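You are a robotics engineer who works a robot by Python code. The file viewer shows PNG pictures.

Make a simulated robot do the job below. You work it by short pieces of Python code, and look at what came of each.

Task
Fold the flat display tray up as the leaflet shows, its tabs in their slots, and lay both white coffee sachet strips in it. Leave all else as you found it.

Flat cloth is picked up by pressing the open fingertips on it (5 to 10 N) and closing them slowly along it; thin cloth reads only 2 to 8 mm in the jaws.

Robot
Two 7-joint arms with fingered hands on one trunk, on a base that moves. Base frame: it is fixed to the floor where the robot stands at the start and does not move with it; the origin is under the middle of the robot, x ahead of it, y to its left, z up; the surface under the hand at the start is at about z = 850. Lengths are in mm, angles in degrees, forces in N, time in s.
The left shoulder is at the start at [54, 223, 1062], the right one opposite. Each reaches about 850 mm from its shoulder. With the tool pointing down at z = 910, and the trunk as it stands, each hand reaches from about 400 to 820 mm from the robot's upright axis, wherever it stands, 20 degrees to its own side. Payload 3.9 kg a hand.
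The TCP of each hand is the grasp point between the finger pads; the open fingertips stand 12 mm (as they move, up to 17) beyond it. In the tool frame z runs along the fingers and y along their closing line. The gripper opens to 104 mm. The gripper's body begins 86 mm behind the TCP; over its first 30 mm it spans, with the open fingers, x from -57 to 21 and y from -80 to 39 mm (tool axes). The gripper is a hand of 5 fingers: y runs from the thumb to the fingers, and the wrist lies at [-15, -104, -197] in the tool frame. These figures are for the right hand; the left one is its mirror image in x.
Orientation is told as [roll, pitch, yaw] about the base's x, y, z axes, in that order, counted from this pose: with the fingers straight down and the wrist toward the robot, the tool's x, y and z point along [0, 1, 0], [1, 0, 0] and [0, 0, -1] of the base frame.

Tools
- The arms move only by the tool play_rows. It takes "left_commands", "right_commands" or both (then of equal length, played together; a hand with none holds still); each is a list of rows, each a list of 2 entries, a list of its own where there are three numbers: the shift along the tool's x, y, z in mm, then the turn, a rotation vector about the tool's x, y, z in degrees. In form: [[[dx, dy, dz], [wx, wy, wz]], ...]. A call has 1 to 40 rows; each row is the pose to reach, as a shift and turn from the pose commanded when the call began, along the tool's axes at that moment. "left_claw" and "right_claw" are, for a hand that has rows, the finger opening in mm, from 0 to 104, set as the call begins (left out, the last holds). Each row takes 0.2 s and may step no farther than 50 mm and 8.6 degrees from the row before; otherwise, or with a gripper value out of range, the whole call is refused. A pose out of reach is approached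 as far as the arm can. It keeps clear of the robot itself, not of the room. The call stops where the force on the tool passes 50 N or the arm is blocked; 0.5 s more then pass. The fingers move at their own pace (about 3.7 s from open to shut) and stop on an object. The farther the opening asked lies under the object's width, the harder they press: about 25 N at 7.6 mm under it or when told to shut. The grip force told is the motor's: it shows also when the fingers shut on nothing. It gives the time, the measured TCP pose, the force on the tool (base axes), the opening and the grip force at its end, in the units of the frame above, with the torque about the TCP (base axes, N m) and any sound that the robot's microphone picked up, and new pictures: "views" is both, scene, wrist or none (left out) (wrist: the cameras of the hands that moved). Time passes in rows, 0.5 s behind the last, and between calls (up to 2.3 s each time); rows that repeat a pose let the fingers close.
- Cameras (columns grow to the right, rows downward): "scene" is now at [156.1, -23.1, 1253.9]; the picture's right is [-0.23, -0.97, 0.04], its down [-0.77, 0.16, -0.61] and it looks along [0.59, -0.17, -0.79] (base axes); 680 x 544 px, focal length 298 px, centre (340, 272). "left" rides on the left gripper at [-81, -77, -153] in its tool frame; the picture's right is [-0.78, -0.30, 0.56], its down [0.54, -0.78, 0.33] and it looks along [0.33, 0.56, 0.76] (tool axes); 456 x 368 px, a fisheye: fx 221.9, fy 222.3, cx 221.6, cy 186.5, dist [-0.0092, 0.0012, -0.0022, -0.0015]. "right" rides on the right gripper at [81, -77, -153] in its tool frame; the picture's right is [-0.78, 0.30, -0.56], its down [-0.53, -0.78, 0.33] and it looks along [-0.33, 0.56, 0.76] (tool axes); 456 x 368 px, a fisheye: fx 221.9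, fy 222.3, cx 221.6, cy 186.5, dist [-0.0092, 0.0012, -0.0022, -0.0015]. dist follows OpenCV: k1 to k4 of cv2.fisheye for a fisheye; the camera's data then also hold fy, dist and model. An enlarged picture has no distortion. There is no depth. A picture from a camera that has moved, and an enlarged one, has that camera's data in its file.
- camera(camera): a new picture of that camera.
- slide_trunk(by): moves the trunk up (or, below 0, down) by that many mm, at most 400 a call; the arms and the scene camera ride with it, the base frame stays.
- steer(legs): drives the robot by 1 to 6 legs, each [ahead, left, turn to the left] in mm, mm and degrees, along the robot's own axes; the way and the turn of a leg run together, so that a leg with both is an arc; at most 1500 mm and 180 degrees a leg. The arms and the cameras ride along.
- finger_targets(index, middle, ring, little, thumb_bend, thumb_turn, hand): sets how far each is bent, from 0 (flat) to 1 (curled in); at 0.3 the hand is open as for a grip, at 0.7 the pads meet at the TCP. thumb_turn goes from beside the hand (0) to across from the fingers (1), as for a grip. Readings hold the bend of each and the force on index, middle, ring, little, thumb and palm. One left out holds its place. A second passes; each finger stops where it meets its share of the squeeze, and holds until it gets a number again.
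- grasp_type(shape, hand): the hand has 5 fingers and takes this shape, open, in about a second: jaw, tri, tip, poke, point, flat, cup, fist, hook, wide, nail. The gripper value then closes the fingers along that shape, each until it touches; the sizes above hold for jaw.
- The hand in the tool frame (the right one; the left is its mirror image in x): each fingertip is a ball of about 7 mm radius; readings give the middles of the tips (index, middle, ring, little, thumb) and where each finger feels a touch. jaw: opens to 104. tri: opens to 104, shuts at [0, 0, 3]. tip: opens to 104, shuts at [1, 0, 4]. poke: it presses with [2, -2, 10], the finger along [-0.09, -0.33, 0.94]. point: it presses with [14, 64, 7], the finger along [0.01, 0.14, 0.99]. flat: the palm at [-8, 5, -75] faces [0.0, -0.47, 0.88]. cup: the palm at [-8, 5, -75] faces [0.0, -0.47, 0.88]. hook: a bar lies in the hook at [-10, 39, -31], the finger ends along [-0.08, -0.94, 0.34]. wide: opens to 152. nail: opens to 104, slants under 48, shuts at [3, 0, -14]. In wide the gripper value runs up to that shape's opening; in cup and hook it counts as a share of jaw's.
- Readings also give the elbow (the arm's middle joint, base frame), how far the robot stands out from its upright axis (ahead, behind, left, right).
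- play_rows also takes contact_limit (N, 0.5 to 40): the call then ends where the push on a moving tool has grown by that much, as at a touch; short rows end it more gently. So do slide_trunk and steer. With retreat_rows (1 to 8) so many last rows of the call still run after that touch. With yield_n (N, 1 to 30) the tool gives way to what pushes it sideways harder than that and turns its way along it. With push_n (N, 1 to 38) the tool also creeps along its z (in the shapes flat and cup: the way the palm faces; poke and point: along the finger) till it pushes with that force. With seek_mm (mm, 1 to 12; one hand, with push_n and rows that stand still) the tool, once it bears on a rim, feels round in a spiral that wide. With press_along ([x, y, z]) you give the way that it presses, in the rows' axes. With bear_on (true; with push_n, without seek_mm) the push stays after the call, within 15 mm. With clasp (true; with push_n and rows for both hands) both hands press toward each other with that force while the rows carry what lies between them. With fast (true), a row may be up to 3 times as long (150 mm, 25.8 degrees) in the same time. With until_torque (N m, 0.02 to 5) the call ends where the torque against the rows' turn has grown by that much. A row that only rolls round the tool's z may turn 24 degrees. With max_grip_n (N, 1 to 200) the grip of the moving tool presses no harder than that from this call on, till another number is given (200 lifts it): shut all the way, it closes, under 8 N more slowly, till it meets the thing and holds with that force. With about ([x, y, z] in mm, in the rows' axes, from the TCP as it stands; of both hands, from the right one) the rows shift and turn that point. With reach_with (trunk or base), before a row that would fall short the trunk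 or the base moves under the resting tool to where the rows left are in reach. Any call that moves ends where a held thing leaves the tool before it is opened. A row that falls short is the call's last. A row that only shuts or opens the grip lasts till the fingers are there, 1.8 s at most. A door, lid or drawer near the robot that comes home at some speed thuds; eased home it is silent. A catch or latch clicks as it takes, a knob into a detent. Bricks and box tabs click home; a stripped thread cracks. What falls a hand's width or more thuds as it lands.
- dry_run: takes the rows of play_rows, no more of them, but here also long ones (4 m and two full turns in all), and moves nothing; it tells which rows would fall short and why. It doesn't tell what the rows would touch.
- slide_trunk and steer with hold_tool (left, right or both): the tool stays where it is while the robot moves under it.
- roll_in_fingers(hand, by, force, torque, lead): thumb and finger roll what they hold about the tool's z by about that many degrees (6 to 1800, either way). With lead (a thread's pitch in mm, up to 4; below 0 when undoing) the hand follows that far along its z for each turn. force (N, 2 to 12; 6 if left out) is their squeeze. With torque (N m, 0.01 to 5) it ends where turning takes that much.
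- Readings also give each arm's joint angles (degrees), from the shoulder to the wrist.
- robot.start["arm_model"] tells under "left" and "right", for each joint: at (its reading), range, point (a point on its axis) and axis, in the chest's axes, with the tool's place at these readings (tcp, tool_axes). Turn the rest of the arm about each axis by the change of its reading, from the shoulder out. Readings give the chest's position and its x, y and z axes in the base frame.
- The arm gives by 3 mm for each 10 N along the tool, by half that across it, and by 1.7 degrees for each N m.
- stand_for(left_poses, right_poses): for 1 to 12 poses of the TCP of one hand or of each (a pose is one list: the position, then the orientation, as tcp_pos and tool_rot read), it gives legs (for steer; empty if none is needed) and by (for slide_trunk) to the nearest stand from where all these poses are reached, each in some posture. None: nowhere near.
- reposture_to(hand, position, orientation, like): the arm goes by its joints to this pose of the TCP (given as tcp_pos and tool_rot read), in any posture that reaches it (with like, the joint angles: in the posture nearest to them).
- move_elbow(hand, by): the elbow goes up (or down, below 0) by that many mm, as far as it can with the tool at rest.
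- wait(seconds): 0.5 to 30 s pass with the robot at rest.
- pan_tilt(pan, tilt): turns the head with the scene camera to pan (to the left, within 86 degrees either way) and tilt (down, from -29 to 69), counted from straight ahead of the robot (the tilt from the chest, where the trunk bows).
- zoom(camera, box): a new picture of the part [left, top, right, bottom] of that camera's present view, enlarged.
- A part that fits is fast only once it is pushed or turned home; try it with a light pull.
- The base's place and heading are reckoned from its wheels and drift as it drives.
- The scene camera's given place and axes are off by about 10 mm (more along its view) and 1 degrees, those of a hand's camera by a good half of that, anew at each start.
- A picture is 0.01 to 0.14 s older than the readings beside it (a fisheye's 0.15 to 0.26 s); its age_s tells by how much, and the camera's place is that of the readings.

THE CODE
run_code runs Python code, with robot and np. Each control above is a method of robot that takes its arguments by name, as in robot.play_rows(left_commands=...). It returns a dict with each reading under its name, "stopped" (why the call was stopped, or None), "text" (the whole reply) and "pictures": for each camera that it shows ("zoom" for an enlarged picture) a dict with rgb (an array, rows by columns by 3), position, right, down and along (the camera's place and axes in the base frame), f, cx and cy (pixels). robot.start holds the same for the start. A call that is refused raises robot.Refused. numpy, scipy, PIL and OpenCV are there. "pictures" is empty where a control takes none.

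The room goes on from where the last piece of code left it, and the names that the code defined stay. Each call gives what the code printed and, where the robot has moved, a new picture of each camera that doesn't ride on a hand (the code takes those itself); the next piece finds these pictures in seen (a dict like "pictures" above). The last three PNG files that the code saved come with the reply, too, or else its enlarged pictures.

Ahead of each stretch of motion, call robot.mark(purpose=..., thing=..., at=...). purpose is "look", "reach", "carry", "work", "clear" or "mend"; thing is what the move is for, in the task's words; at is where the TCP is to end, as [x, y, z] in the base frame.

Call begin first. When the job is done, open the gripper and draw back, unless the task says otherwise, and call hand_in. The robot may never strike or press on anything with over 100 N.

Request:
begin()

```text
The code runs in /workdir/runs/start0.
t: 0.0
left_tcp_pos: [467.5, 128.0, 1019.3]
left_tool_rot: [-0.1, 0.1, 0.1]
left_wrist_force: [-0.6, 0.4, 0.4]
left_torque: [0.0, -0.03, -0.01]
left_finger_gap: 103.9
left_grasp_force: 0.1
left_shape: jaw
left_bend: [0.3, 0.3, 0.3, 0.3, 0.3, 0.97]
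left_finger forces: [0.0, 0.1, 0.1, 0.0, 0.0, 0.0]
left_fingertips: [[-6.2, 58.3, 3.2], [10.6, 58.8, 3.7], [28.3, 60.5, 0.1], [42.2, 57.6, -19.8], [0.5, -58.6, 2.2]]
left_joint angles: [93.1, 33.9, -50.7, 119.2, 63.3, -115.2, 67.0]
left_elbow: [333.1, 392.1, 1046.8]
right_tcp_pos: [448.1, -337.0, 1000.5]
right_tool_rot: [0.0, 0.2, 0.0]
right_wrist_force: [0.5, 0.5, -0.2]
right_torque: [0.01, -0.01, 0.02]
right_finger_gap: 103.9
right_grasp_force: 0.1
right_shape: jaw
right_bend: [0.3, 0.3, 0.3, 0.3, 0.3, 0.97]
right_finger forces: [0.1, 0.1, 0.0, 0.0, 0.0, 0.1]
right_fingertips: [[6.6, 57.9, 2.7], [-11.5, 59.5, 4.8], [-27.8, 59.2, -0.2], [-43.0, 57.3, -19.0], [-0.5, -59.7, 2.4]]
right_joint angles: [1.4, 114.6, 20.9, 121.2, 92.5, -59.1, 44.2]
right_elbow: [89.5, -517.3, 1201.2]
trunk travel left (down, up): [-185.0, 206.0]
robot x, y, heading: [-2.0, 1.5, 0.1]
stands out: [543.0, 420.0, 469.0, 598.0]
chest position: [14.9, -0.8, 1067.5]
chest axes: [[0.9882, 0.0001, -0.1529], [0.0, 1.0, 0.0009], [0.1529, -0.0009, 0.9882]]
head pan, tilt: [-13.6, 43.6]
at 0 s; pictures: scene
```

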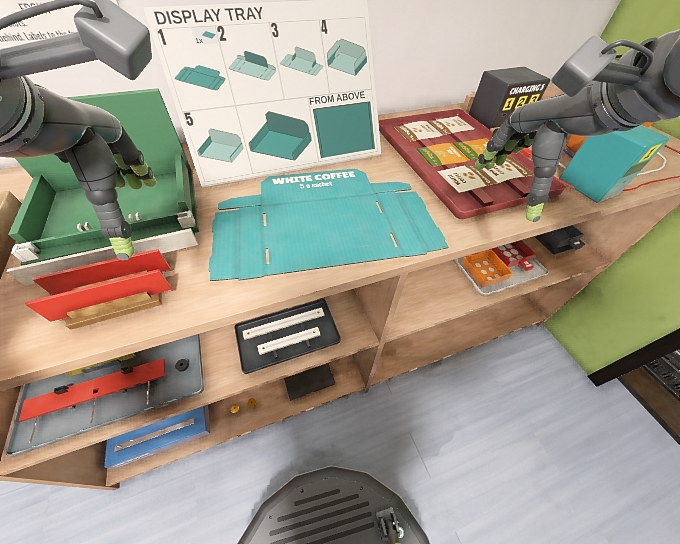

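```python
from PIL import Image
import cv2, json
def save(p,name):
    Image.fromarray(p['rgb']).save(name)
def Z(box,name,cam='scene'):
    r=robot.zoom(camera=cam,box=box)
    p=r['pictures']['zoom']; save(p,name); return p
z1=Z([140,0,390,190],'a.png')
z2=Z([195,150,455,300],'b.png')
z3=Z([370,90,570,230],'c.png')
print({k:v for k,v in z1.items() if k!='rgb'}, z1['rgb'].shape)
print(robot.start.keys())
print(robot.start['arm_model'])
```

```text
{'position': array([ 156.1,  -23.1, 1253.9]), 'right': array([-0.2331, -0.9718,  0.0352]), 'down': array([-0.7731,  0.1633, -0.6129]), 'along': array([ 0.5899, -0.1701, -0.7894]), 'f': 809.4, 'cx': 544.0, 'cy': 739.8, 'age_s': 0.102} (544, 680, 3)
dict_keys(['stopped', 'text', 't', 'left_tcp_pos', 'left_tool_rot', 'left_wrist_force', 'left_torque', 'left_finger_gap', 'left_grasp_force', 'left_shape', 'left_bend', 'left_finger forces', 'left_fingertips', 'left_joint angles', 'left_elbow', 'right_tcp_pos', 'right_tool_rot', 'right_wrist_force', 'right_torque', 'right_finger_gap', 'right_grasp_force', 'right_shape', 'right_bend', 'right_finger forces', 'right_fingertips', 'right_joint angles', 'right_elbow', 'trunk travel left (down, up)', 'robot x, y, heading', 'stands out', 'chest position', 'chest axes', 'head pan, tilt', 'pictures', 'arm_model'])
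{'left': {'at': [93.07, 33.93, -50.72, 119.2, 63.34, -115.19, 67.02], 'range': [[-66.0, 170.0], [-23.0, 147.0], [-147.0, 147.0], [2.0, 144.0], [-164.0, 164.0], [-115.0, 115.0], [-172.0, 172.0]], 'point': [[38.6, 154.5, 0.3], [38.6, 224.0, 0.3], [120.1, 278.9, 4.7], [318.0, 394.1, 28.1], [330.7, 317.0, 88.7], [318.8, 145.8, 202.0], [358.2, 145.8, 163.6]], 'axis': [[-0.0001, -1.0, 0.0009], [-0.0549, 0.0009, 0.9985], [-0.8285, -0.5582, -0.045], [0.3953, -0.526, -0.753], [0.058, 0.8324, -0.5511], [-0.6419, -0.3917, -0.6592], [-0.7166, 0.0003, 0.6975]], 'slides': [False, False, False, False, False, False, False], 'tcp': [452.1, 130.7, 23.0], 'tool_axes': [[-0.0007, 1.0, -0.0012], [0.9883, 0.0009, 0.1525], [0.1525, -0.0011, -0.9883]]}, 'right': {'at': [1.43, 114.65, 20.93, 121.18, 92.48, -59.1, 44.24], 'range': [[-66.0, 170.0], [-23.0, 147.0], [-147.0, 147.0], [2.0, 144.0], [-164.0, 164.0], [-115.0, 115.0], [-172.0, 172.0]], 'point': [[38.6, -152.5, 0.6], [38.6, -222.1, 0.7], [37.5, -311.3, 41.7], [53.5, -516.7, 144.5], [140.0, -472.8, 163.2], [304.0, -349.9, 180.1], [343.4, -350.0, 141.8]], 'axis': [[-0.0001, -1.0, 0.0009], [-0.9997, 0.0001, -0.0261], [-0.011, -0.9085, 0.4177], [-0.3792, 0.3903, 0.839], [0.7973, 0.5979, 0.0822], [0.4856, -0.7163, 0.5011], [0.717, -0.0016, -0.6971]], 'slides': [False, False, False, False, False, False, False], 'tcp': [437.4, -335.2, 1.2], 'tool_axes': [[0.001, 1.0, -0.0012], [0.9882, -0.0008, 0.1531], [0.1531, -0.0014, -0.9882]]}}
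at 0 s; pictures: a.png, b.png, c.png
```

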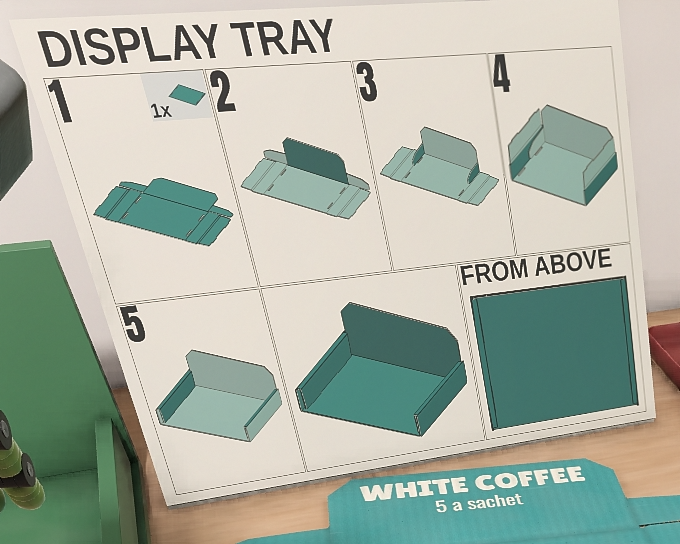

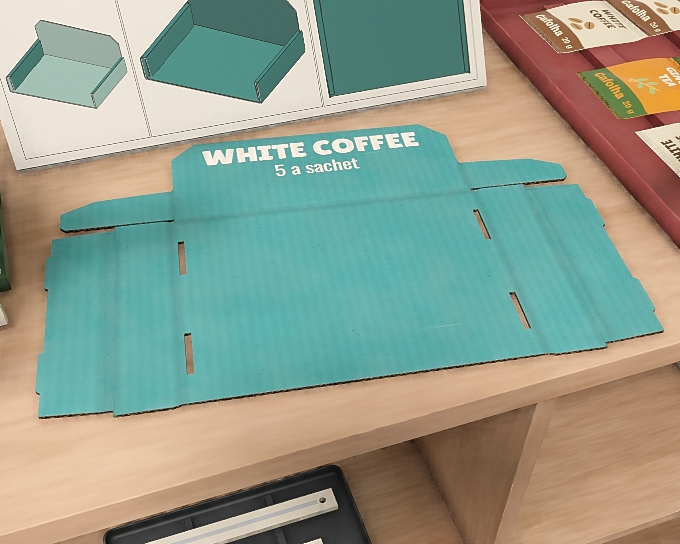

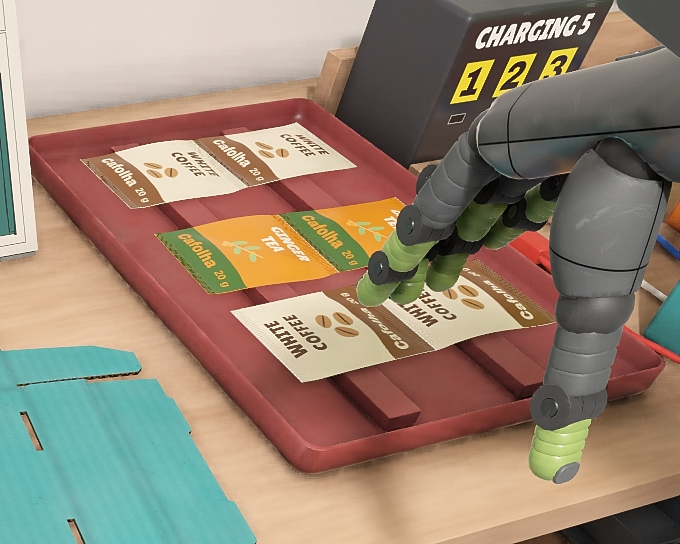

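```python
z1=Z([165,25,285,105],'a.png')
z2=Z([270,15,380,100],'b.png')
z3=Z([190,100,320,180],'c.png')
```

```text
at 0 s; pictures: a.png, b.png, c.png
```

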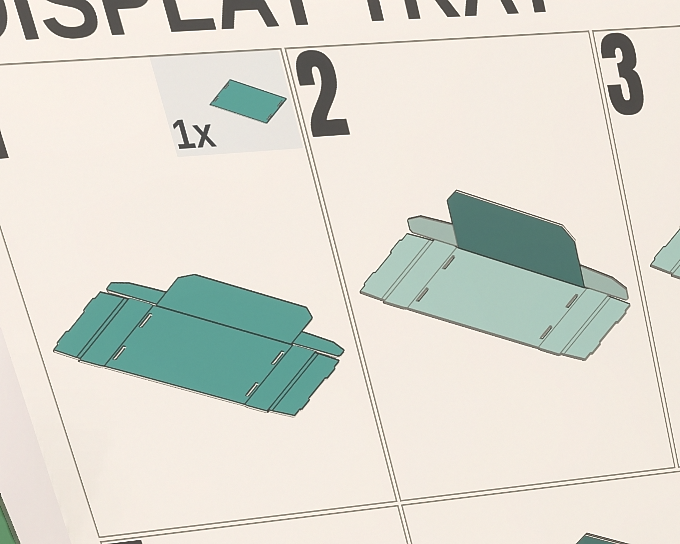

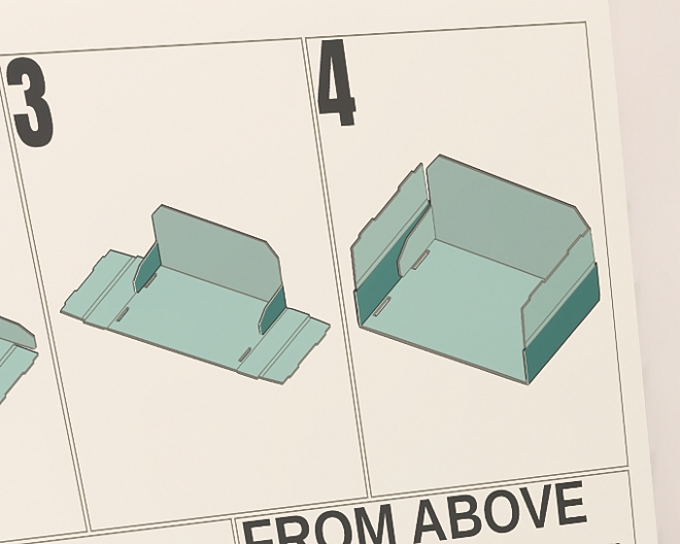

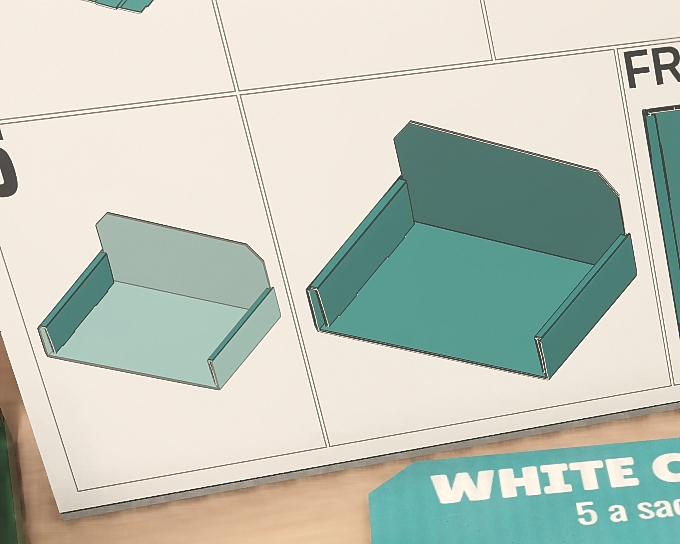

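```python
zL=Z([198,185,318,290],'a.png')
zR=Z([345,170,460,270],'b.png')
zB=Z([250,140,390,230],'c.png')
```

```text
at 0 s; pictures: a.png, b.png, c.png
```

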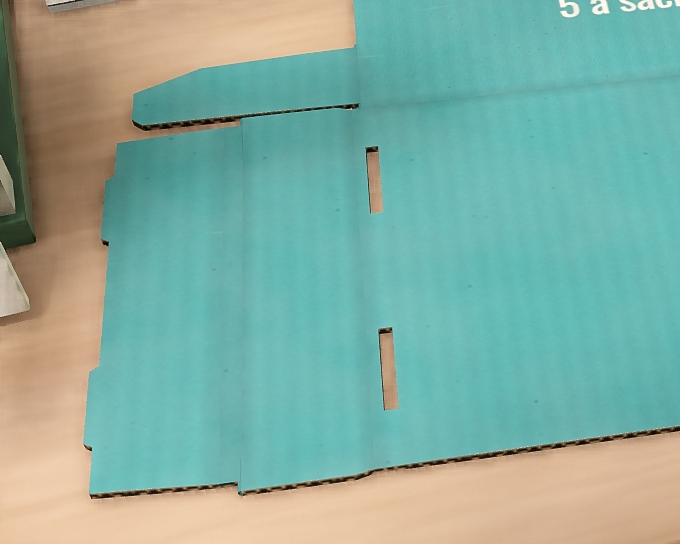

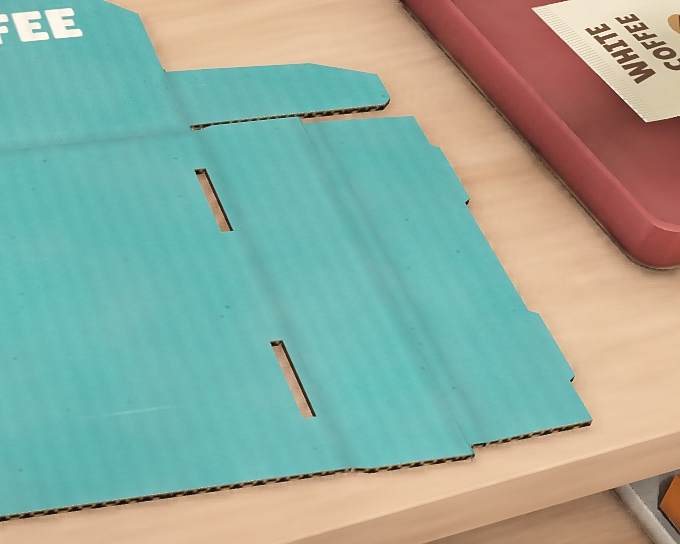

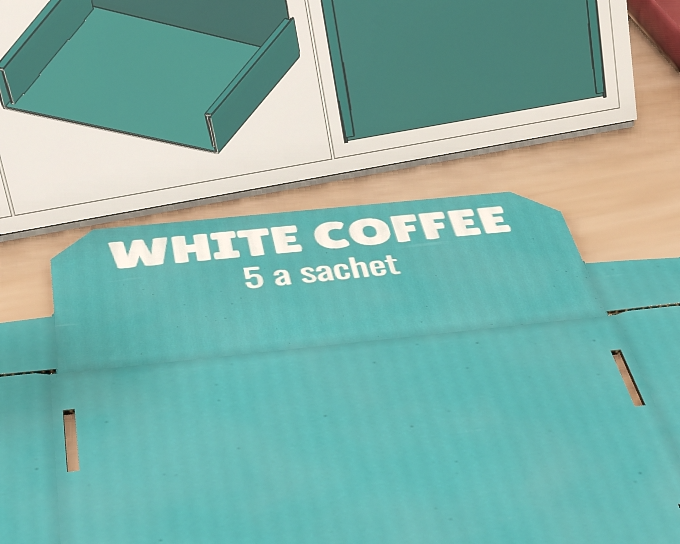

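```python
def ray(p,u,v):
    if 'dist' in p and p.get('dist') is not None and p.get('model','')!='':
        K=np.array([[p['f'],0,p['cx']],[0,p.get('fy',p['f']),p['cy']],[0,0,1.]])
        xy=cv2.fisheye.undistortPoints(np.array([[[u,v]]],float),K,np.array(p['dist'],float))[0,0]
    else:
        xy=((u-p['cx'])/p['f'],(v-p['cy'])/p['f'])
    d=xy[0]*np.array(p['right'])+xy[1]*np.array(p['down'])+np.array(p['along'])
    return np.array(p['position'],float),d/np.linalg.norm(d)
def onz(p,u,v,z):
    o,d=ray(p,u,v); return o+d*(z-o[2])/d[2]
def proj(p,P):
    P=np.atleast_2d(np.array(P,float))-np.array(p['position'])
    x=P@np.array(p['right']);y=P@np.array(p['down']);z=P@np.array(p['along'])
    if p.get('dist') is not None:
        r=np.hypot(x,y);th=np.arctan2(r,z);k=p['dist']
        td=th*(1+k[0]*th**2+k[1]*th**4+k[2]*th**6+k[3]*th**8)
        s=td/np.maximum(r,1e-9)
        return np.stack([p['cx']+p['f']*x*s,p['cy']+p.get('fy',p['f'])*y*s],-1)
    return np.stack([p['cx']+p['f']*x/z,p['cy']+p['f']*y/z],-1)
def topview(p,z,xr,yr,s=2,name='top.png',grid=50):
    xs=np.arange(xr[1],xr[0],-1/s); ys=np.arange(yr[1],yr[0],-1/s)
    X,Y=np.meshgrid(xs,ys,indexing='ij')
    uv=proj(p,np.stack([X.ravel(),Y.ravel(),np.full(X.size,z)],-1)).reshape(X.shape+(2,)).astype(np.float32)
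    im=cv2.remap(p['rgb'],uv[...,0],uv[...,1],cv2.INTER_CUBIC).copy()
    for x in range(int(np.ceil(xr[0]/grid))*grid,int(xr[1])+1,grid):
        r=int((xr[1]-x)*s); cv2.line(im,(0,r),(im.shape[1],r),(255,255,0),1); cv2.putText(im,str(x),(2,r-2),0,0.4,(0,0,255),1)
    for y in range(int(np.ceil(yr[0]/grid))*grid,int(yr[1])+1,grid):
        c=int((yr[1]-y)*s); cv2.line(im,(c,0),(c,im.shape[0]),(255,255,0),1); cv2.putText(im,str(y),(c+2,12),0,0.4,(0,0,255),1)
    Image.fromarray(im).save(name); return im
np.set_printoptions(precision=1,suppress=True)
for n,p,pts in [('L',zL,[(90,494),(240,486),(241,492),(372,470),(117,143),(241,120),(358,105),(133,93),(133,121),(145,126),(200,69),(355,48),(366,147),(378,146),(371,213),(383,212),(379,328),(392,327),(385,410),(399,409),(104,181),(101,241),(89,371),(84,444)]),
  ('R',zR,[(591,421),(473,445),(472,456),(352,468),(414,116),(302,118),(191,127),(166,71),(310,64),(378,74),(390,100),(195,170),(205,169),(222,231),(233,230),(271,342),(282,340),(304,417),(316,416),(441,148),(469,200),(539,313),(574,375)]),
  ('B',zB,[(51,259),(93,229),(511,192),(561,211),(585,262),(52,315),(55,372),(607,312)])]:
    for q in pts: print(n,q,onz(p,*q,853))
sc=robot.camera(camera='scene')['pictures']['scene']
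zz=Z([120,60,600,330],'a.png')
topview(zz,851,(380,900),(-500,300),1.5)
for c in ['left','right']:
    p=robot.camera(camera=c)['pictures'][c]; save(p,c+'.png'); print({k:v for k,v in p.items() if k!='rgb'})
```

```text
L (90, 494) [483.  103.6 853. ]
L (240, 486) [476.4  57.7 853. ]
L (241, 492) [474.   57.5 853. ]
L (372, 470) [474.2  16.5 853. ]
L (117, 143) [651.2  97.8 853. ]
L (241, 120) [655.8  51.7 853. ]
L (358, 105) [656.1   7.  853. ]
L (133, 93) [680.1  92.2 853. ]
L (133, 121) [663.1  92.  853. ]
L (145, 126) [659.2  87.6 853. ]
L (200, 69) [690.2  66.6 853. ]
L (355, 48) [692.    5.5 853. ]
L (366, 147) [630.8   5.9 853. ]
L (378, 146) [630.5   1.4 853. ]
L (371, 213) [593.9   7.1 853. ]
L (383, 212) [593.5   2.7 853. ]
L (379, 328) [535.8   9.  853. ]
L (392, 327) [535.3   4.6 853. ]
L (385, 410) [498.5  10.2 853. ]
L (399, 409) [498.    5.7 853. ]
L (104, 181) [630.5 102.2 853. ]
L (101, 241) [598.3 102.6 853. ]
L (89, 371) [535.7 105.2 853. ]
L (84, 444) [504. 106. 853.]
R (591, 421) [ 470.2 -320.5  853. ]
R (473, 445) [ 468.3 -276.   853. ]
R (472, 456) [ 463.7 -273.6  853. ]
R (352, 468) [ 467. -232.  853.]
R (414, 116) [ 639.  -325.3  853. ]
R (302, 118) [ 646.4 -279.9  853. ]
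R (191, 127) [ 649.3 -234.   853. ]
R (166, 71) [ 686.4 -235.1  853. ]
R (310, 64) [ 679.9 -295.7  853. ]
R (378, 74) [ 668.1 -321.3  853. ]
R (390, 100) [ 650.7 -319.6  853. ]
R (195, 170) [ 623.6 -227.5  853. ]
R (205, 169) [ 623.4 -231.5  853. ]
R (222, 231) [ 587.7 -226.6  853. ]
R (233, 230) [ 587.4 -230.9  853. ]
R (271, 342) [ 528.3 -225.2  853. ]
R (282, 340) [ 528.5 -229.3  853. ]
R (304, 417) [ 491.9 -224.2  853. ]
R (316, 416) [ 491.5 -228.4  853. ]
R (441, 148) [ 617.9 -328.   853. ]
R (469, 200) [ 586.2 -326.2  853. ]
R (539, 313) [ 522.9 -325.8  853. ]
R (574, 375) [ 491.6 -324.5  853. ]
B (51, 259) [734.    3.2 853. ]
B (93, 229) [753.4 -17.3 853. ]
B (511, 192) [ 747.1 -216.1  853. ]
B (561, 211) [ 727.5 -235.5  853. ]
B (585, 262) [ 686.9 -235.   853. ]
B (52, 315) [693.6   5.8 853. ]
B (55, 372) [655.2   7.4 853. ]
B (607, 312) [ 649.8 -233.9  853. ]
{'position': array([ 391. ,   47.7, 1173.2]), 'right': array([-0.3, -0.8, -0.6]), 'down': array([-0.8,  0.5, -0.3]), 'along': array([ 0.6,  0.3, -0.8]), 'f': 221.9, 'cx': 221.6, 'cy': 186.5, 'fy': 222.3, 'dist': array([-0.,  0., -0., -0.]), 'model': 'fisheye', 'age_s': 0.238}
{'position': array([ 372.8, -257.2, 1152.8]), 'right': array([ 0.3, -0.8,  0.6]), 'down': array([-0.8, -0.5, -0.3]), 'along': array([ 0.6, -0.3, -0.8]), 'f': 221.9, 'cx': 221.6, 'cy': 186.5, 'fy': 222.3, 'dist': array([-0.,  0., -0., -0.]), 'model': 'fisheye', 'age_s': 0.226}
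at 0 s; pictures: top.png, left.png, right.png
```

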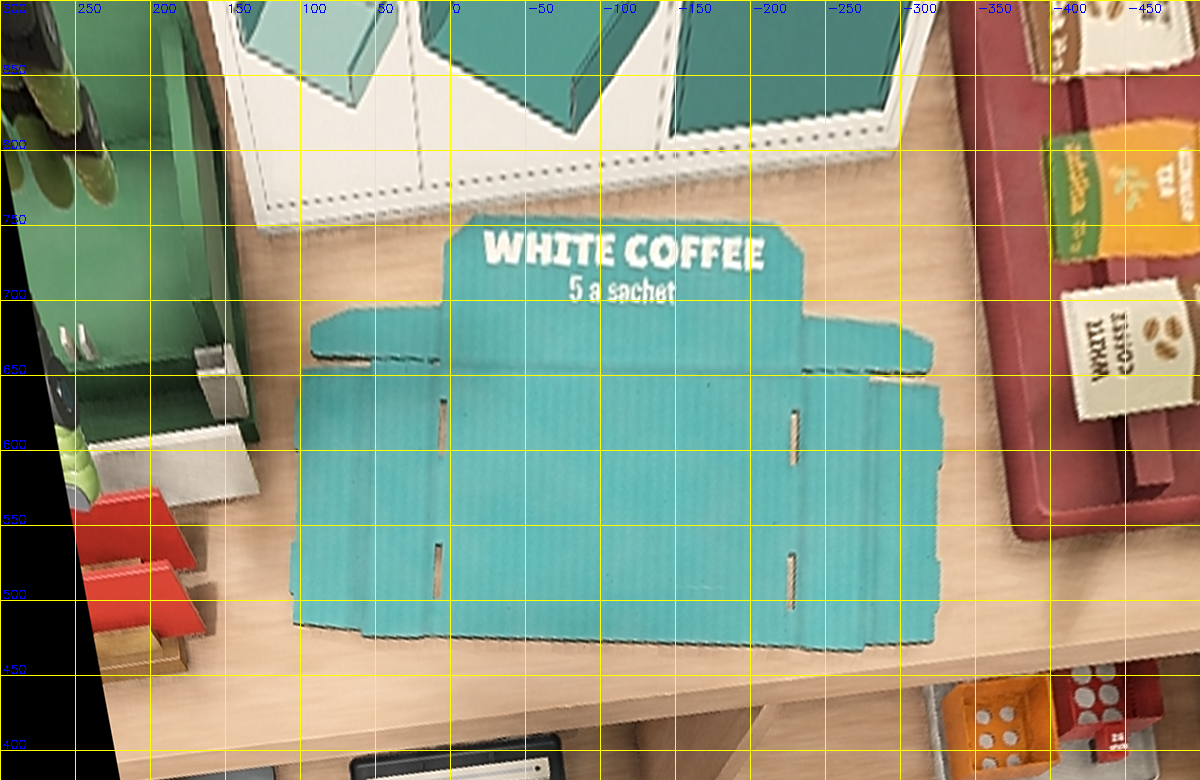

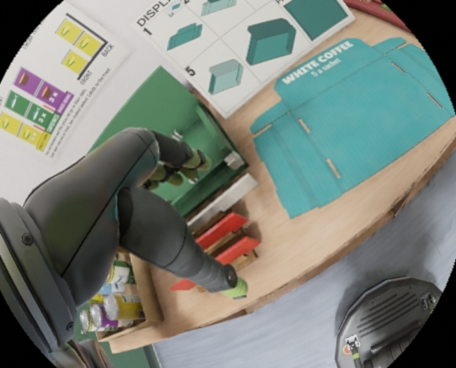

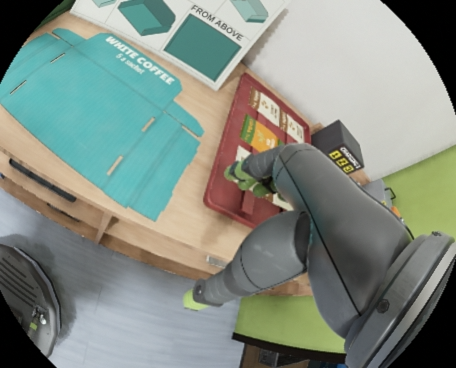

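```python
np.set_printoptions(precision=3,suppress=True)
hL=Z([235,85,375,225],'a.png','left')
hR=Z([85,90,225,230],'b.png','right')
hR2=Z([0,10,190,140],'c.png','right')
for p in (hL,hR): print({k:v for k,v in p.items() if k!='rgb'},p['rgb'].shape)
```

```text
{'position': array([ 391. ,   47.7, 1173.2]), 'right': array([-0.296, -0.777, -0.556]), 'down': array([-0.779,  0.533, -0.33 ]), 'along': array([ 0.553,  0.336, -0.763]), 'f': 530.5, 'cx': -32.4, 'cy': 332.9, 'age_s': 0.238} (456, 456, 3)
{'position': array([ 372.8, -257.2, 1152.8]), 'right': array([ 0.295, -0.776,  0.557]), 'down': array([-0.777, -0.534, -0.333]), 'along': array([ 0.556, -0.335, -0.76 ]), 'f': 577.7, 'cx': 446.2, 'cy': 319.0, 'age_s': 0.226} (456, 456, 3)
at 0 s; pictures: a.png, b.png, c.png
```

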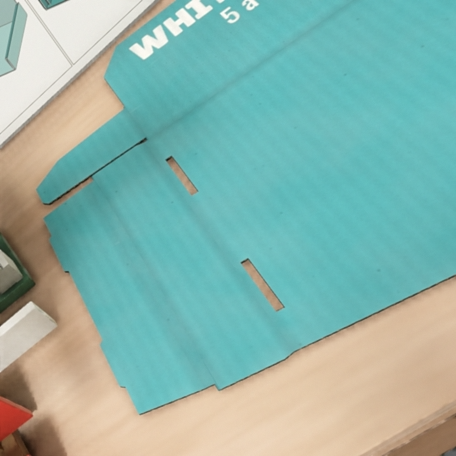

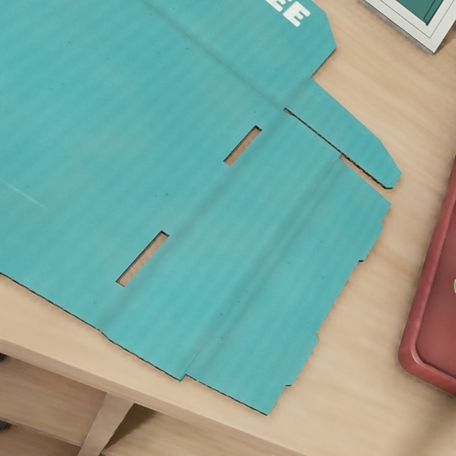

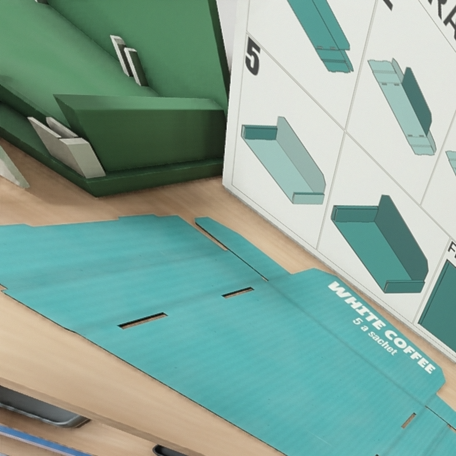

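```python
def tri(obs):
    A=np.zeros((3,3));b=np.zeros(3);rs=[]
    for p,uv in obs:
        o,d=ray(p,*uv);M=np.eye(3)-np.outer(d,d);A+=M;b+=M@o;rs.append((o,M))
    P=np.linalg.solve(A,b);return P,[float(np.linalg.norm(M@(P-o))) for o,M in rs]
np.set_printoptions(precision=1,suppress=True)
OBS={
'Lf':[(zL,(90,494)),(hL,(139,413))],
'Lb':[(zL,(117,143)),(hL,(43,217)),(hR2,(179,216))],
'Lmid':[(zL,(241,492)),(hL,(219,390))],
'Ls1':[(zL,(385,410)),(hL,(277,311)),(hR2,(118,325))],
'Ls2':[(zL,(392,327)),(hL,(248,258)),(hR2,(168,316))],
'Ls3':[(zL,(378,146)),(hL,(171,156)),(hR2,(255,290))],
'Lear':[(zL,(133,93)),(hL,(37,188)),(hR2,(207,217))],
'Lroot':[(zL,(355,48)),(hL,(124,109)),(hR2,(292,274))],
'Lh1':[(zB,(51,259)),(hL,(104,78)),(hR2,(314,267))],
'Rf':[(zR,(591,421)),(hR,(269,414))],
'Rb':[(zR,(414,116)),(hR,(391,203))],
'Rmid':[(zR,(472,456)),(hR,(181,379))],
'Rs1':[(zR,(316,416)),(hR,(123,286))],
'Rs3':[(zR,(195,170)),(hR,(256,126))],
'Rear':[(zR,(378,74)),(hR,(401,173))],
'Rroot':[(zR,(166,71)),(hR,(312,78))],
'Rh1':[(zB,(561,211)),(hR,(337,46)),(hR2,(446,381))],
'leafR':[(zB,(636,122)),(hR,(433,52))],
}
for k,o in OBS.items():
    P,e=tri(o); print(k,P,np.round(e,1),[onz(p,*uv,853)[:2] for p,uv in o])
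hL2=Z([270,0,456,150],'a.png','left')
fR=Z([465,130,575,230],'b.png')
fL=Z([80,160,190,270],'c.png')
```

```text
Lf [510.7 110.2 820.2] [3.9 3.9] [array([483. , 103.6]), array([500.6, 101. ])]
Lb [656.3  95.2 860.2] [9.1 9.6 2.2] [array([651.2,  97.8]), array([674.3,  92.9]), array([663.5, 107. ])]
Lmid [497.1  59.5 825.8] [3.9 3.9] [array([474. ,  57.5]), array([490.1,  55.2])]
Ls1 [504.5   9.9 857.4] [7.4 7.9 3.3] [array([498.5,  10.2]), array([514. ,   6.1]), array([506.2,  18.2])]
Ls2 [540.    4.2 858.6] [7.3 8.2 2.9] [array([535.3,   4.6]), array([551.5,   0.1]), array([542.3,  12.5])]
Ls3 [633.9   0.5 860.4] [7.9 7.9 2. ] [array([630.5,   1.4]), array([649.5,  -4.1]), array([640.9,   9.7])]
Lear [681.   88.1 863.2] [9.1 9.9 1.7] [array([680.1,  92.2]), array([703.2,  85.7]), array([691.4, 102.3])]
Lroot [696.1   4.1 860.7] [8.7 7.6 2.1] [array([692. ,   5.5]), array([714. ,  -0.5]), array([706.9,  13.9])]
Lh1 [733.3   1.3 863.8] [8.6 7.2 2.1] [array([734. ,   3.2]), array([755.7,  -3.9]), array([749.8,  13.7])]
Rf [ 470.5 -315.   857.5] [4.3 4.3] [array([ 470.2, -320.5]), array([ 475.6, -313.3])]
Rb [ 632.6 -317.7  863.4] [4.3 4.3] [array([ 639. , -325.3]), array([ 647.5, -318.7])]
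Rmid [ 464.9 -269.3  856.9] [4.4 4.4] [array([ 463.7, -273.6]), array([ 469.9, -266.9])]
Rs1 [ 490.  -223.4  860.2] [4.2 4.2] [array([ 491.5, -228.4]), array([ 496.9, -220.2])]
Rs3 [ 620.8 -223.8  860.1] [3.8 3.8] [array([ 623.6, -227.5]), array([ 631.6, -221.4])]
Rear [ 660.4 -313.8  863.8] [4. 4.] [array([ 668.1, -321.3]), array([ 676.7, -315.1])]
Rroot [ 683.4 -231.8  860.2] [4.1 4.1] [array([ 686.4, -235.1]), array([ 697. , -229.8])]
Rh1 [ 723.9 -231.6  862.7] [6.  2.8 3.2] [array([ 727.5, -235.5]), array([ 740.1, -229.9]), array([ 740.7, -230.1])]
leafR [ 786.2 -289.9  864.9] [5.2 5.2] [array([ 795.6, -295.8]), array([ 812.8, -291.1])]
at 0 s; pictures: a.png, b.png, c.png
```

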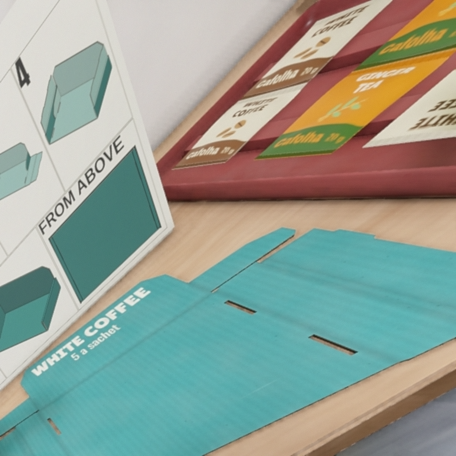

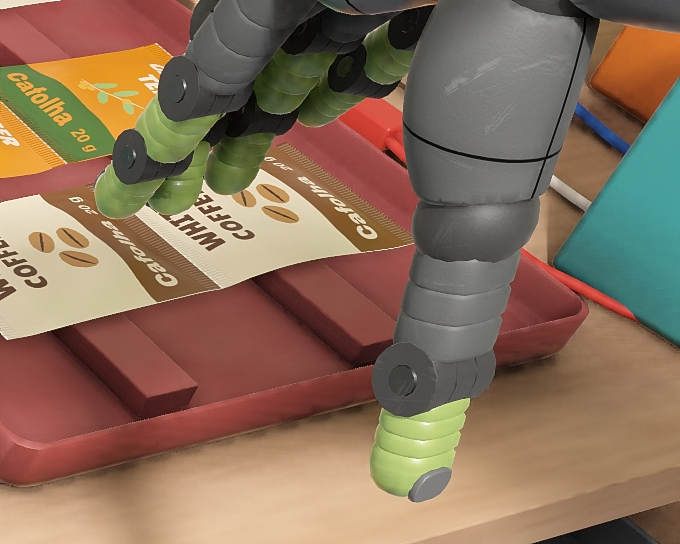

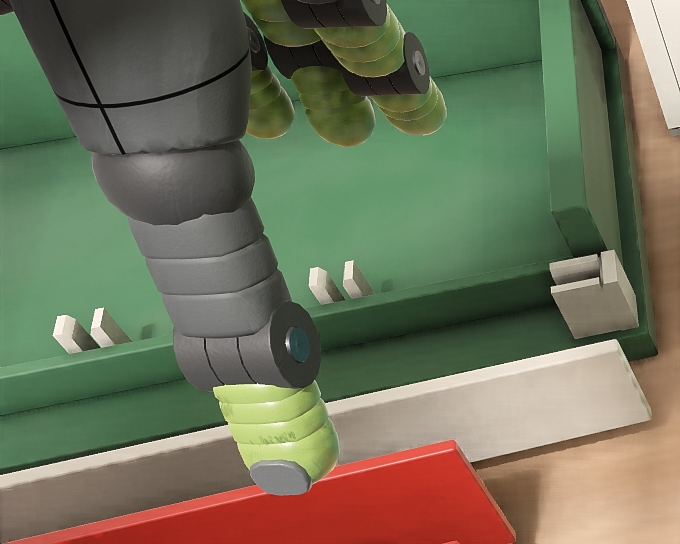

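```python
from scipy.spatial.transform import Rotation as Rot
R0=np.array([[0,1,0],[1,0,0],[0,0,-1.]]).T
def Rt(rpy): return Rot.from_euler('xyz',rpy,degrees=True).as_matrix()@R0
def rpy_of(R): return Rot.from_matrix(R@R0.T).as_euler('xyz',degrees=True)
def tips(r,h):
    return np.array(r[h+'_tcp_pos'])+np.array(r[h+'_fingertips'])@Rt(r[h+'_tool_rot']).T
def overlay(p,P,name,rad=7,up=1):
    im=cv2.resize(p['rgb'],None,fx=up,fy=up,interpolation=cv2.INTER_CUBIC)
    for q,uv in zip(np.atleast_2d(P),proj(p,P)):
        d=(q-p['position'])@p['along']
        if d>0 and abs(uv).max()<5000: cv2.circle(im,(int(round((uv[0]+.5)*up-.5)),int(round((uv[1]+.5)*up-.5))),max(2,int(rad*p['f']/d*up)),(255,0,0),1)
    Image.fromarray(im).save(name)
S=robot.start
gL=Z([140,135,310,305],'a.png','left'); overlay(gL,tips(S,'left'),'a.png',up=2)
gR=Z([140,150,310,320],'b.png','right'); overlay(gR,tips(S,'right'),'b.png',up=2)
overlay(fR,tips(S,'right'),'c.png')
print(proj(gL,tips(S,'left')),proj(gR,tips(S,'right')),proj(fR,tips(S,'right')),proj(fL,tips(S,'left')))
r=robot.camera(camera='scene'); print(r.keys()); print(r['text'])
```

```text
[[194.4 100.1]
 [166.2 120.6]
 [131.5 136.1]
 [ 78.  143.6]
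 [278.3 391.9]] [[239.1  62.7]
 [267.1  83.5]
 [299.8  99.2]
 [352.6 106.9]
 [156.4 353. ]] [[ 91.3 198.1]
 [141.9 195. ]
 [200.1 174.2]
 [281.7 111.4]
 [361.  466. ]] [[444.9 104.8]
 [375.8 112.7]
 [294.4 104.7]
 [184.8  47.8]
 [336.3 432.3]]
dict_keys(['stopped', 'text', 'taken', 'pictures'])
taken
at 0 s; pictures: a.png, b.png, c.png
```

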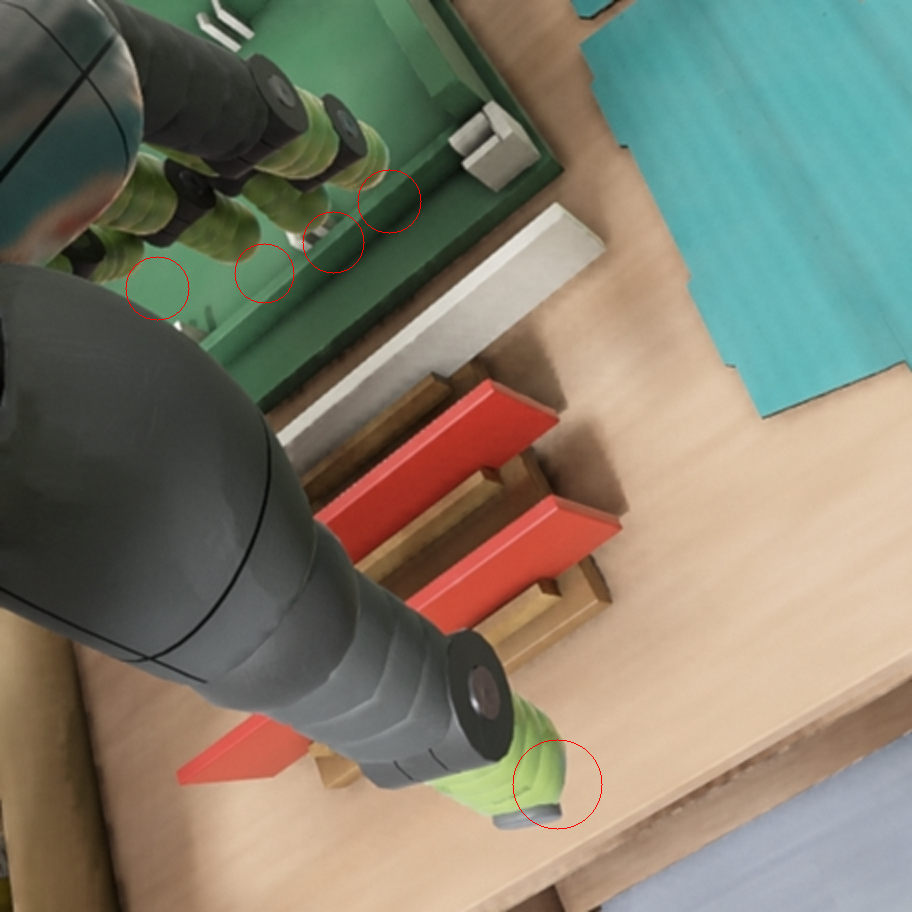

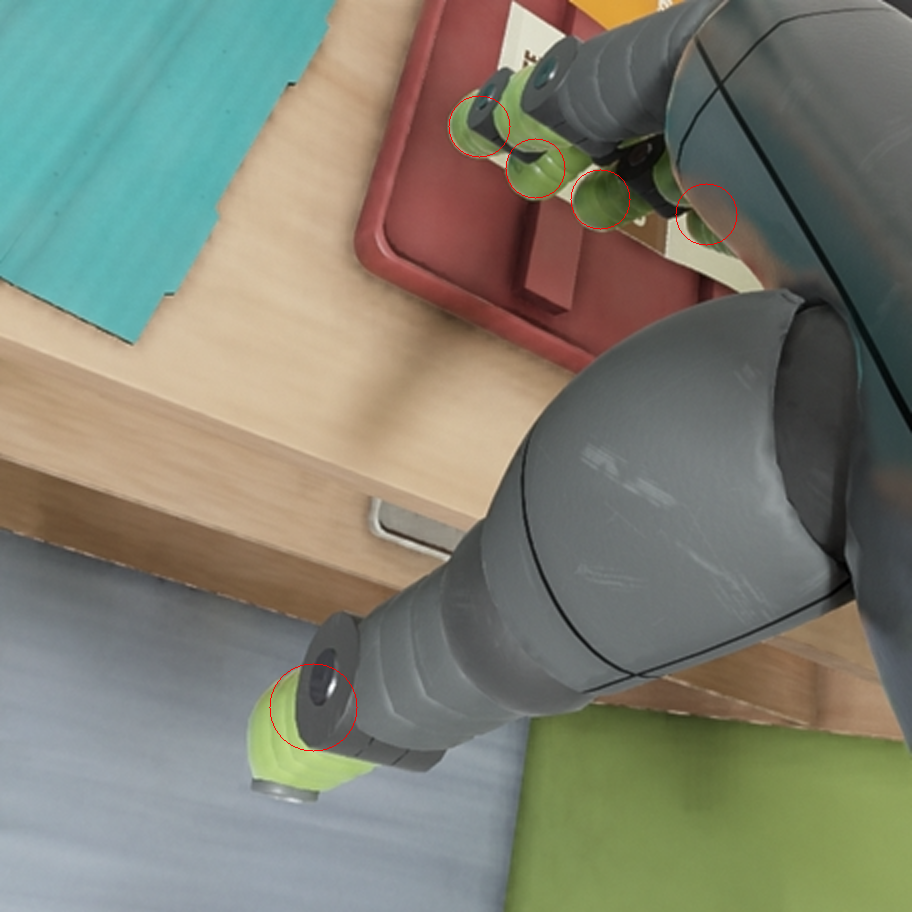

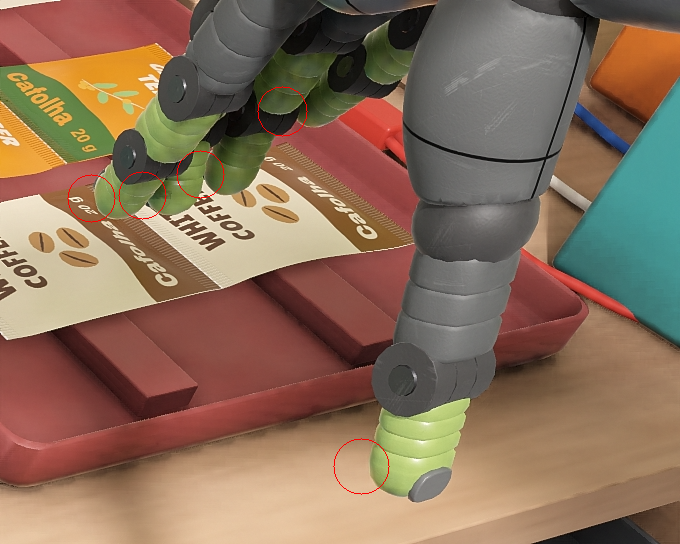

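```python
from scipy.optimize import least_squares
for p in (zL,zR,zB,fR,fL,zz,sc): p['cam']='scene'
for p in (hL,hL2,gL): p['cam']='left'
for p in (hR,hR2,gR): p['cam']='right'
CAL={'scene':np.zeros(6),'left':np.zeros(6),'right':np.zeros(6)}
def cor(p,C=None):
    c=(C or CAL)[p['cam']]
    M=np.stack([p['right'],p['down'],p['along']],1)
    q=dict(p); q['position']=p['position']+M@c[:3]
    M2=M@Rot.from_rotvec(np.radians(c[3:])).as_matrix()
    q['right'],q['down'],q['along']=M2.T; return q
OBS['Rb'].append((hL2,(315,228)));OBS['Rroot'].append((hL2,(186,282)));OBS['Rh1'].append((hL2,(165,274)));OBS['Rear'].append((hL2,(282,227)));OBS['leafR'].append((hL2,(174,225)))
OBS['Rs1'].append((hL2,(359,352)));OBS['Rs3'].append((hL2,(224,303)))
tl=tips(S,'left');tr=tips(S,'right')
nomR=np.array([[6,59,3],[-11,59,4],[-28,60,0],[-43,57,-19],[0,-59.5,2]]);
tr=np.array(S['right_tcp_pos'])+nomR@Rt(S['right_tool_rot']).T
tl=np.array(S['left_tcp_pos'])+(nomR*[-1,1,1])@Rt(S['left_tool_rot']).T
KN=[(gL,(178.5,80),tl[0],1),(gL,(149,103),tl[1],1),(gL,(114,116),tl[2],1),(gL,(55,126),tl[3],1.5),(gL,(261,381),tl[4],1.5),
(gR,(240,63.5),tr[0],1),(gR,(268.5,85.5),tr[1],1),(gR,(302,100),tr[2],1),(gR,(148.5,366.5),tr[4],1.5),
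(fR,(120,193),tr[0],1),(fR,(175,188),tr[1],1),(fR,(231,168),tr[2],1),(fR,(318,101),tr[3],1),(fR,(405,461),tr[4],1.5),
(fL,(414,104),tl[0],1),(fL,(343,114),tl[1],1),(fL,(263,108),tl[2],1),(fL,(298,438),tl[4],1.5)]
def ba(zfix=None):
    keys=list(OBS)
    def unpack(x): return {'scene':x[:6],'left':x[6:12],'right':x[12:18]},x[18],x[19:].reshape(-1,3)
    def rr(p,uv,P,C):
        q=cor(p,C); d=(P-q['position'])@q['along']; return (proj(q,P)[0]-uv)*d/q['f']
    def res(x):
        C,z,Ps=unpack(x);r=[]
        for k,P in zip(keys,Ps):
            for p,uv in OBS[k]: r+=list(rr(p,uv,P,C)/0.6)
            r.append((P[2]-z)/(0.7 if k!='leafR' else 10))
        for p,uv,P,s in KN: r+=list(rr(p,uv,P,C)/s)
        r+=list(C['scene']/[7,7,12,.8,.8,.8])+list(C['left']/[4,4,7,.5,.5,.5])+list(C['right']/[4,4,7,.5,.5,.5])
        if zfix: r.append((z-zfix)/0.3)
        return np.array(r)
    x0=np.r_[np.zeros(18),853,np.concatenate([onz(OBS[k][0][0],*OBS[k][0][1],853) for k in keys])]
    s=least_squares(res,x0,loss='soft_l1');C,z,Ps=unpack(s.x)
    cov=np.linalg.inv(s.jac.T@s.jac)
    print('cost',s.cost,len(s.fun),'z',z,np.sqrt(cov[18,18]));print(C)
    return C,dict(zip(keys,Ps))
np.set_printoptions(precision=2,suppress=True)
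CAL,PT=ba()
for k in PT: print(k,PT[k],tri([(cor(p),uv) for p,uv in OBS[k]])[0])
```

```text
cost 30.49562431152906 174 z 851.8053778351897 1.8699838250612018
{'scene': array([-1.37,  1.79, 16.58,  0.85, -0.14,  0.28]), 'left': array([ 6.73,  6.16,  5.88, -0.46, -0.06, -0.7 ]), 'right': array([ 0.42, -2.21,  7.82, -0.5 ,  0.03, -0.25])}
Lf [492.35  99.96 851.65] [493.11 100.26 850.19]
Lb [661.23  94.51 851.19] [661.51  94.76 850.79]
Lmid [483.06  55.02 851.65] [483.61  55.11 850.52]
Ls1 [507.01   8.21 852.04] [507.02   8.17 852.2 ]
Ls2 [543.06   2.8  852.11] [543.     2.69 852.3 ]
Ls3 [638.94  -0.3  851.62] [639.05  -0.28 851.46]
Lear [687.73  88.5  852.24] [687.19  88.12 852.96]
Lroot [702.62   3.72 850.97] [703.39   3.87 850.18]
Lh1 [742.36   1.51 852.15] [742.09   1.38 852.42]
Rf [ 478.03 -315.8   851.66] [ 478.35 -316.08  851.  ]
Rb [ 645.04 -321.57  852.31] [ 644.48 -321.11  853.03]
Rmid [ 472.24 -270.05  851.5 ] [ 472.72 -270.35  850.38]
Rs1 [ 498.15 -224.85  852.83] [ 498.02 -224.65  853.34]
Rs3 [ 630.63 -225.79  851.76] [ 630.62 -225.84  851.78]
Rear [ 674.69 -318.    851.93] [ 674.32 -317.85  852.34]
Rroot [ 695.46 -234.04  851.27] [ 696.94 -234.48  850.13]
Rh1 [ 735.58 -234.56  851.88] [ 735.41 -234.62  851.99]
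leafR [ 801.58 -293.96  855.22] [ 802.13 -294.18  854.8 ]
at 0 s; pictures: none, as the robot has not moved
```

```python
CAL,PT=ba(852.8)
def Z(box,name=None,cam='scene'):
    p=robot.zoom(camera=cam,box=[int(round(b)) for b in box])['pictures']['zoom']; p['cam']=cam
    if name: save(p,name)
    q=cor(p); q['raw']=p; return q
def C(cam='scene',name=None):
    p=robot.camera(camera=cam)['pictures'][cam]; p['cam']=cam
    if name: save(p,name)
    q=cor(p); q['raw']=p; return q
def ZP(P,half,name=None,cam='scene'):
    p=C(cam); uv=proj(p,P)[0]; d=np.linalg.norm(np.array(P)-p['position']); h=max(half*p['f']/d,20)
    H,W=p['rgb'].shape[:2]; w=h*W/H
    l=min(max(uv[0]-w,0),W-2*w); t=min(max(uv[1]-h,0),H-2*h)
    return Z([max(l,0),max(t,0),min(l+2*w,W),min(t+2*h,H)],name,cam)
for a,b in [('Lf','Rf'),('Lb','Rb'),('Lmid','Rmid'),('Ls1','Rs1'),('Ls3','Rs3'),('Lear','Rear'),('Lroot','Rroot'),('Lh1','Rh1')]:
    d=PT[a]-PT[b]; print(a,(PT[a]+PT[b])/2,np.linalg.norm(d)/2,np.degrees(np.arctan2(-d[0],d[1])))
BO=np.array([660.,-113.8,850.]);BY=-1.9
def Rz(a): return Rot.from_euler('z',a,degrees=True).as_matrix()
def B(a,b,z): return BO+Rz(BY)@np.array([a,b,z],float)
def toB(P): return (np.array(P)-BO)@Rz(BY)
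def bview(p,z,ar,br,s=4,name='top.png',grid=20):
    xs=np.arange(ar[1],ar[0],-1/s); ys=np.arange(br[1],br[0],-1/s)
    X,Y=np.meshgrid(xs,ys,indexing='ij')
    P=BO+np.stack([X.ravel(),Y.ravel(),np.full(X.size,z)],-1)@Rz(BY).T
    uv=proj(p,P).reshape(X.shape+(2,)).astype(np.float32)
    im=cv2.remap(p['rgb'],uv[...,0],uv[...,1],cv2.INTER_CUBIC).copy(); o=im.copy()
    for x in range(int(np.ceil(ar[0]/grid))*grid,int(ar[1])+1,grid):
        r=int((ar[1]-x)*s); cv2.line(o,(0,r),(im.shape[1],r),(255,255,0),1)
        for t in (o,im): cv2.putText(t,str(x),(2,r-2),0,0.4,(0,0,255),1)
    for y in range(int(np.ceil(br[0]/grid))*grid,int(br[1])+1,grid):
        c=int((br[1]-y)*s); cv2.line(o,(c,0),(c,im.shape[0]),(255,255,0),1)
        for t in (o,im): cv2.putText(t,str(y),(c+2,12),0,0.4,(0,0,255),1)
    Image.fromarray(cv2.addWeighted(im,.6,o,.4,0)).save(name)
bview(cor(zR),2.8,(-200,60),(-230,-80),4,'a.png')
bview(cor(zL),2.8,(-200,60),(80,260),4,'b.png')
bview(cor(zB),2.8,(-40,160),(-190,150),3,'c.png')
# leaflet lean: left edge top, seen in scene and right cam
```

```text
cost 30.63344438528766 175 z 852.7750085268224 0.2977594146140464
{'scene': array([-1.48,  1.86, 16.65,  0.88, -0.13,  0.29]), 'left': array([ 6.72,  6.18,  5.49, -0.46, -0.04, -0.69]), 'right': array([ 0.37, -2.34,  7.26, -0.51,  0.01, -0.26])}
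Lf [ 484.62 -107.82  852.59] 207.5761986355739 -1.9745426062120015
Lb [ 652.14 -113.43  852.73] 207.74173186391528 -2.2215087943363843
Lmid [ 477.09 -107.41  852.51] 162.2948223645795 -1.904422521291895
Ls1 [ 501.95 -108.21  853.38] 116.39009765248906 -2.172064644357857
Ls3 [ 633.86 -112.94  852.65] 112.58603796506783 -2.1046472870370065
Lear [ 680.14 -114.65  853.07] 202.90838030070952 -1.8338161212541055
Lroot [ 697.96 -115.06  852.08] 118.67534065199847 -1.7167203364044201
Lh1 [ 737.78 -116.42  852.98] 117.82512751746192 -1.6421579064823548
at 0 s; pictures: a.png, b.png, c.png
```

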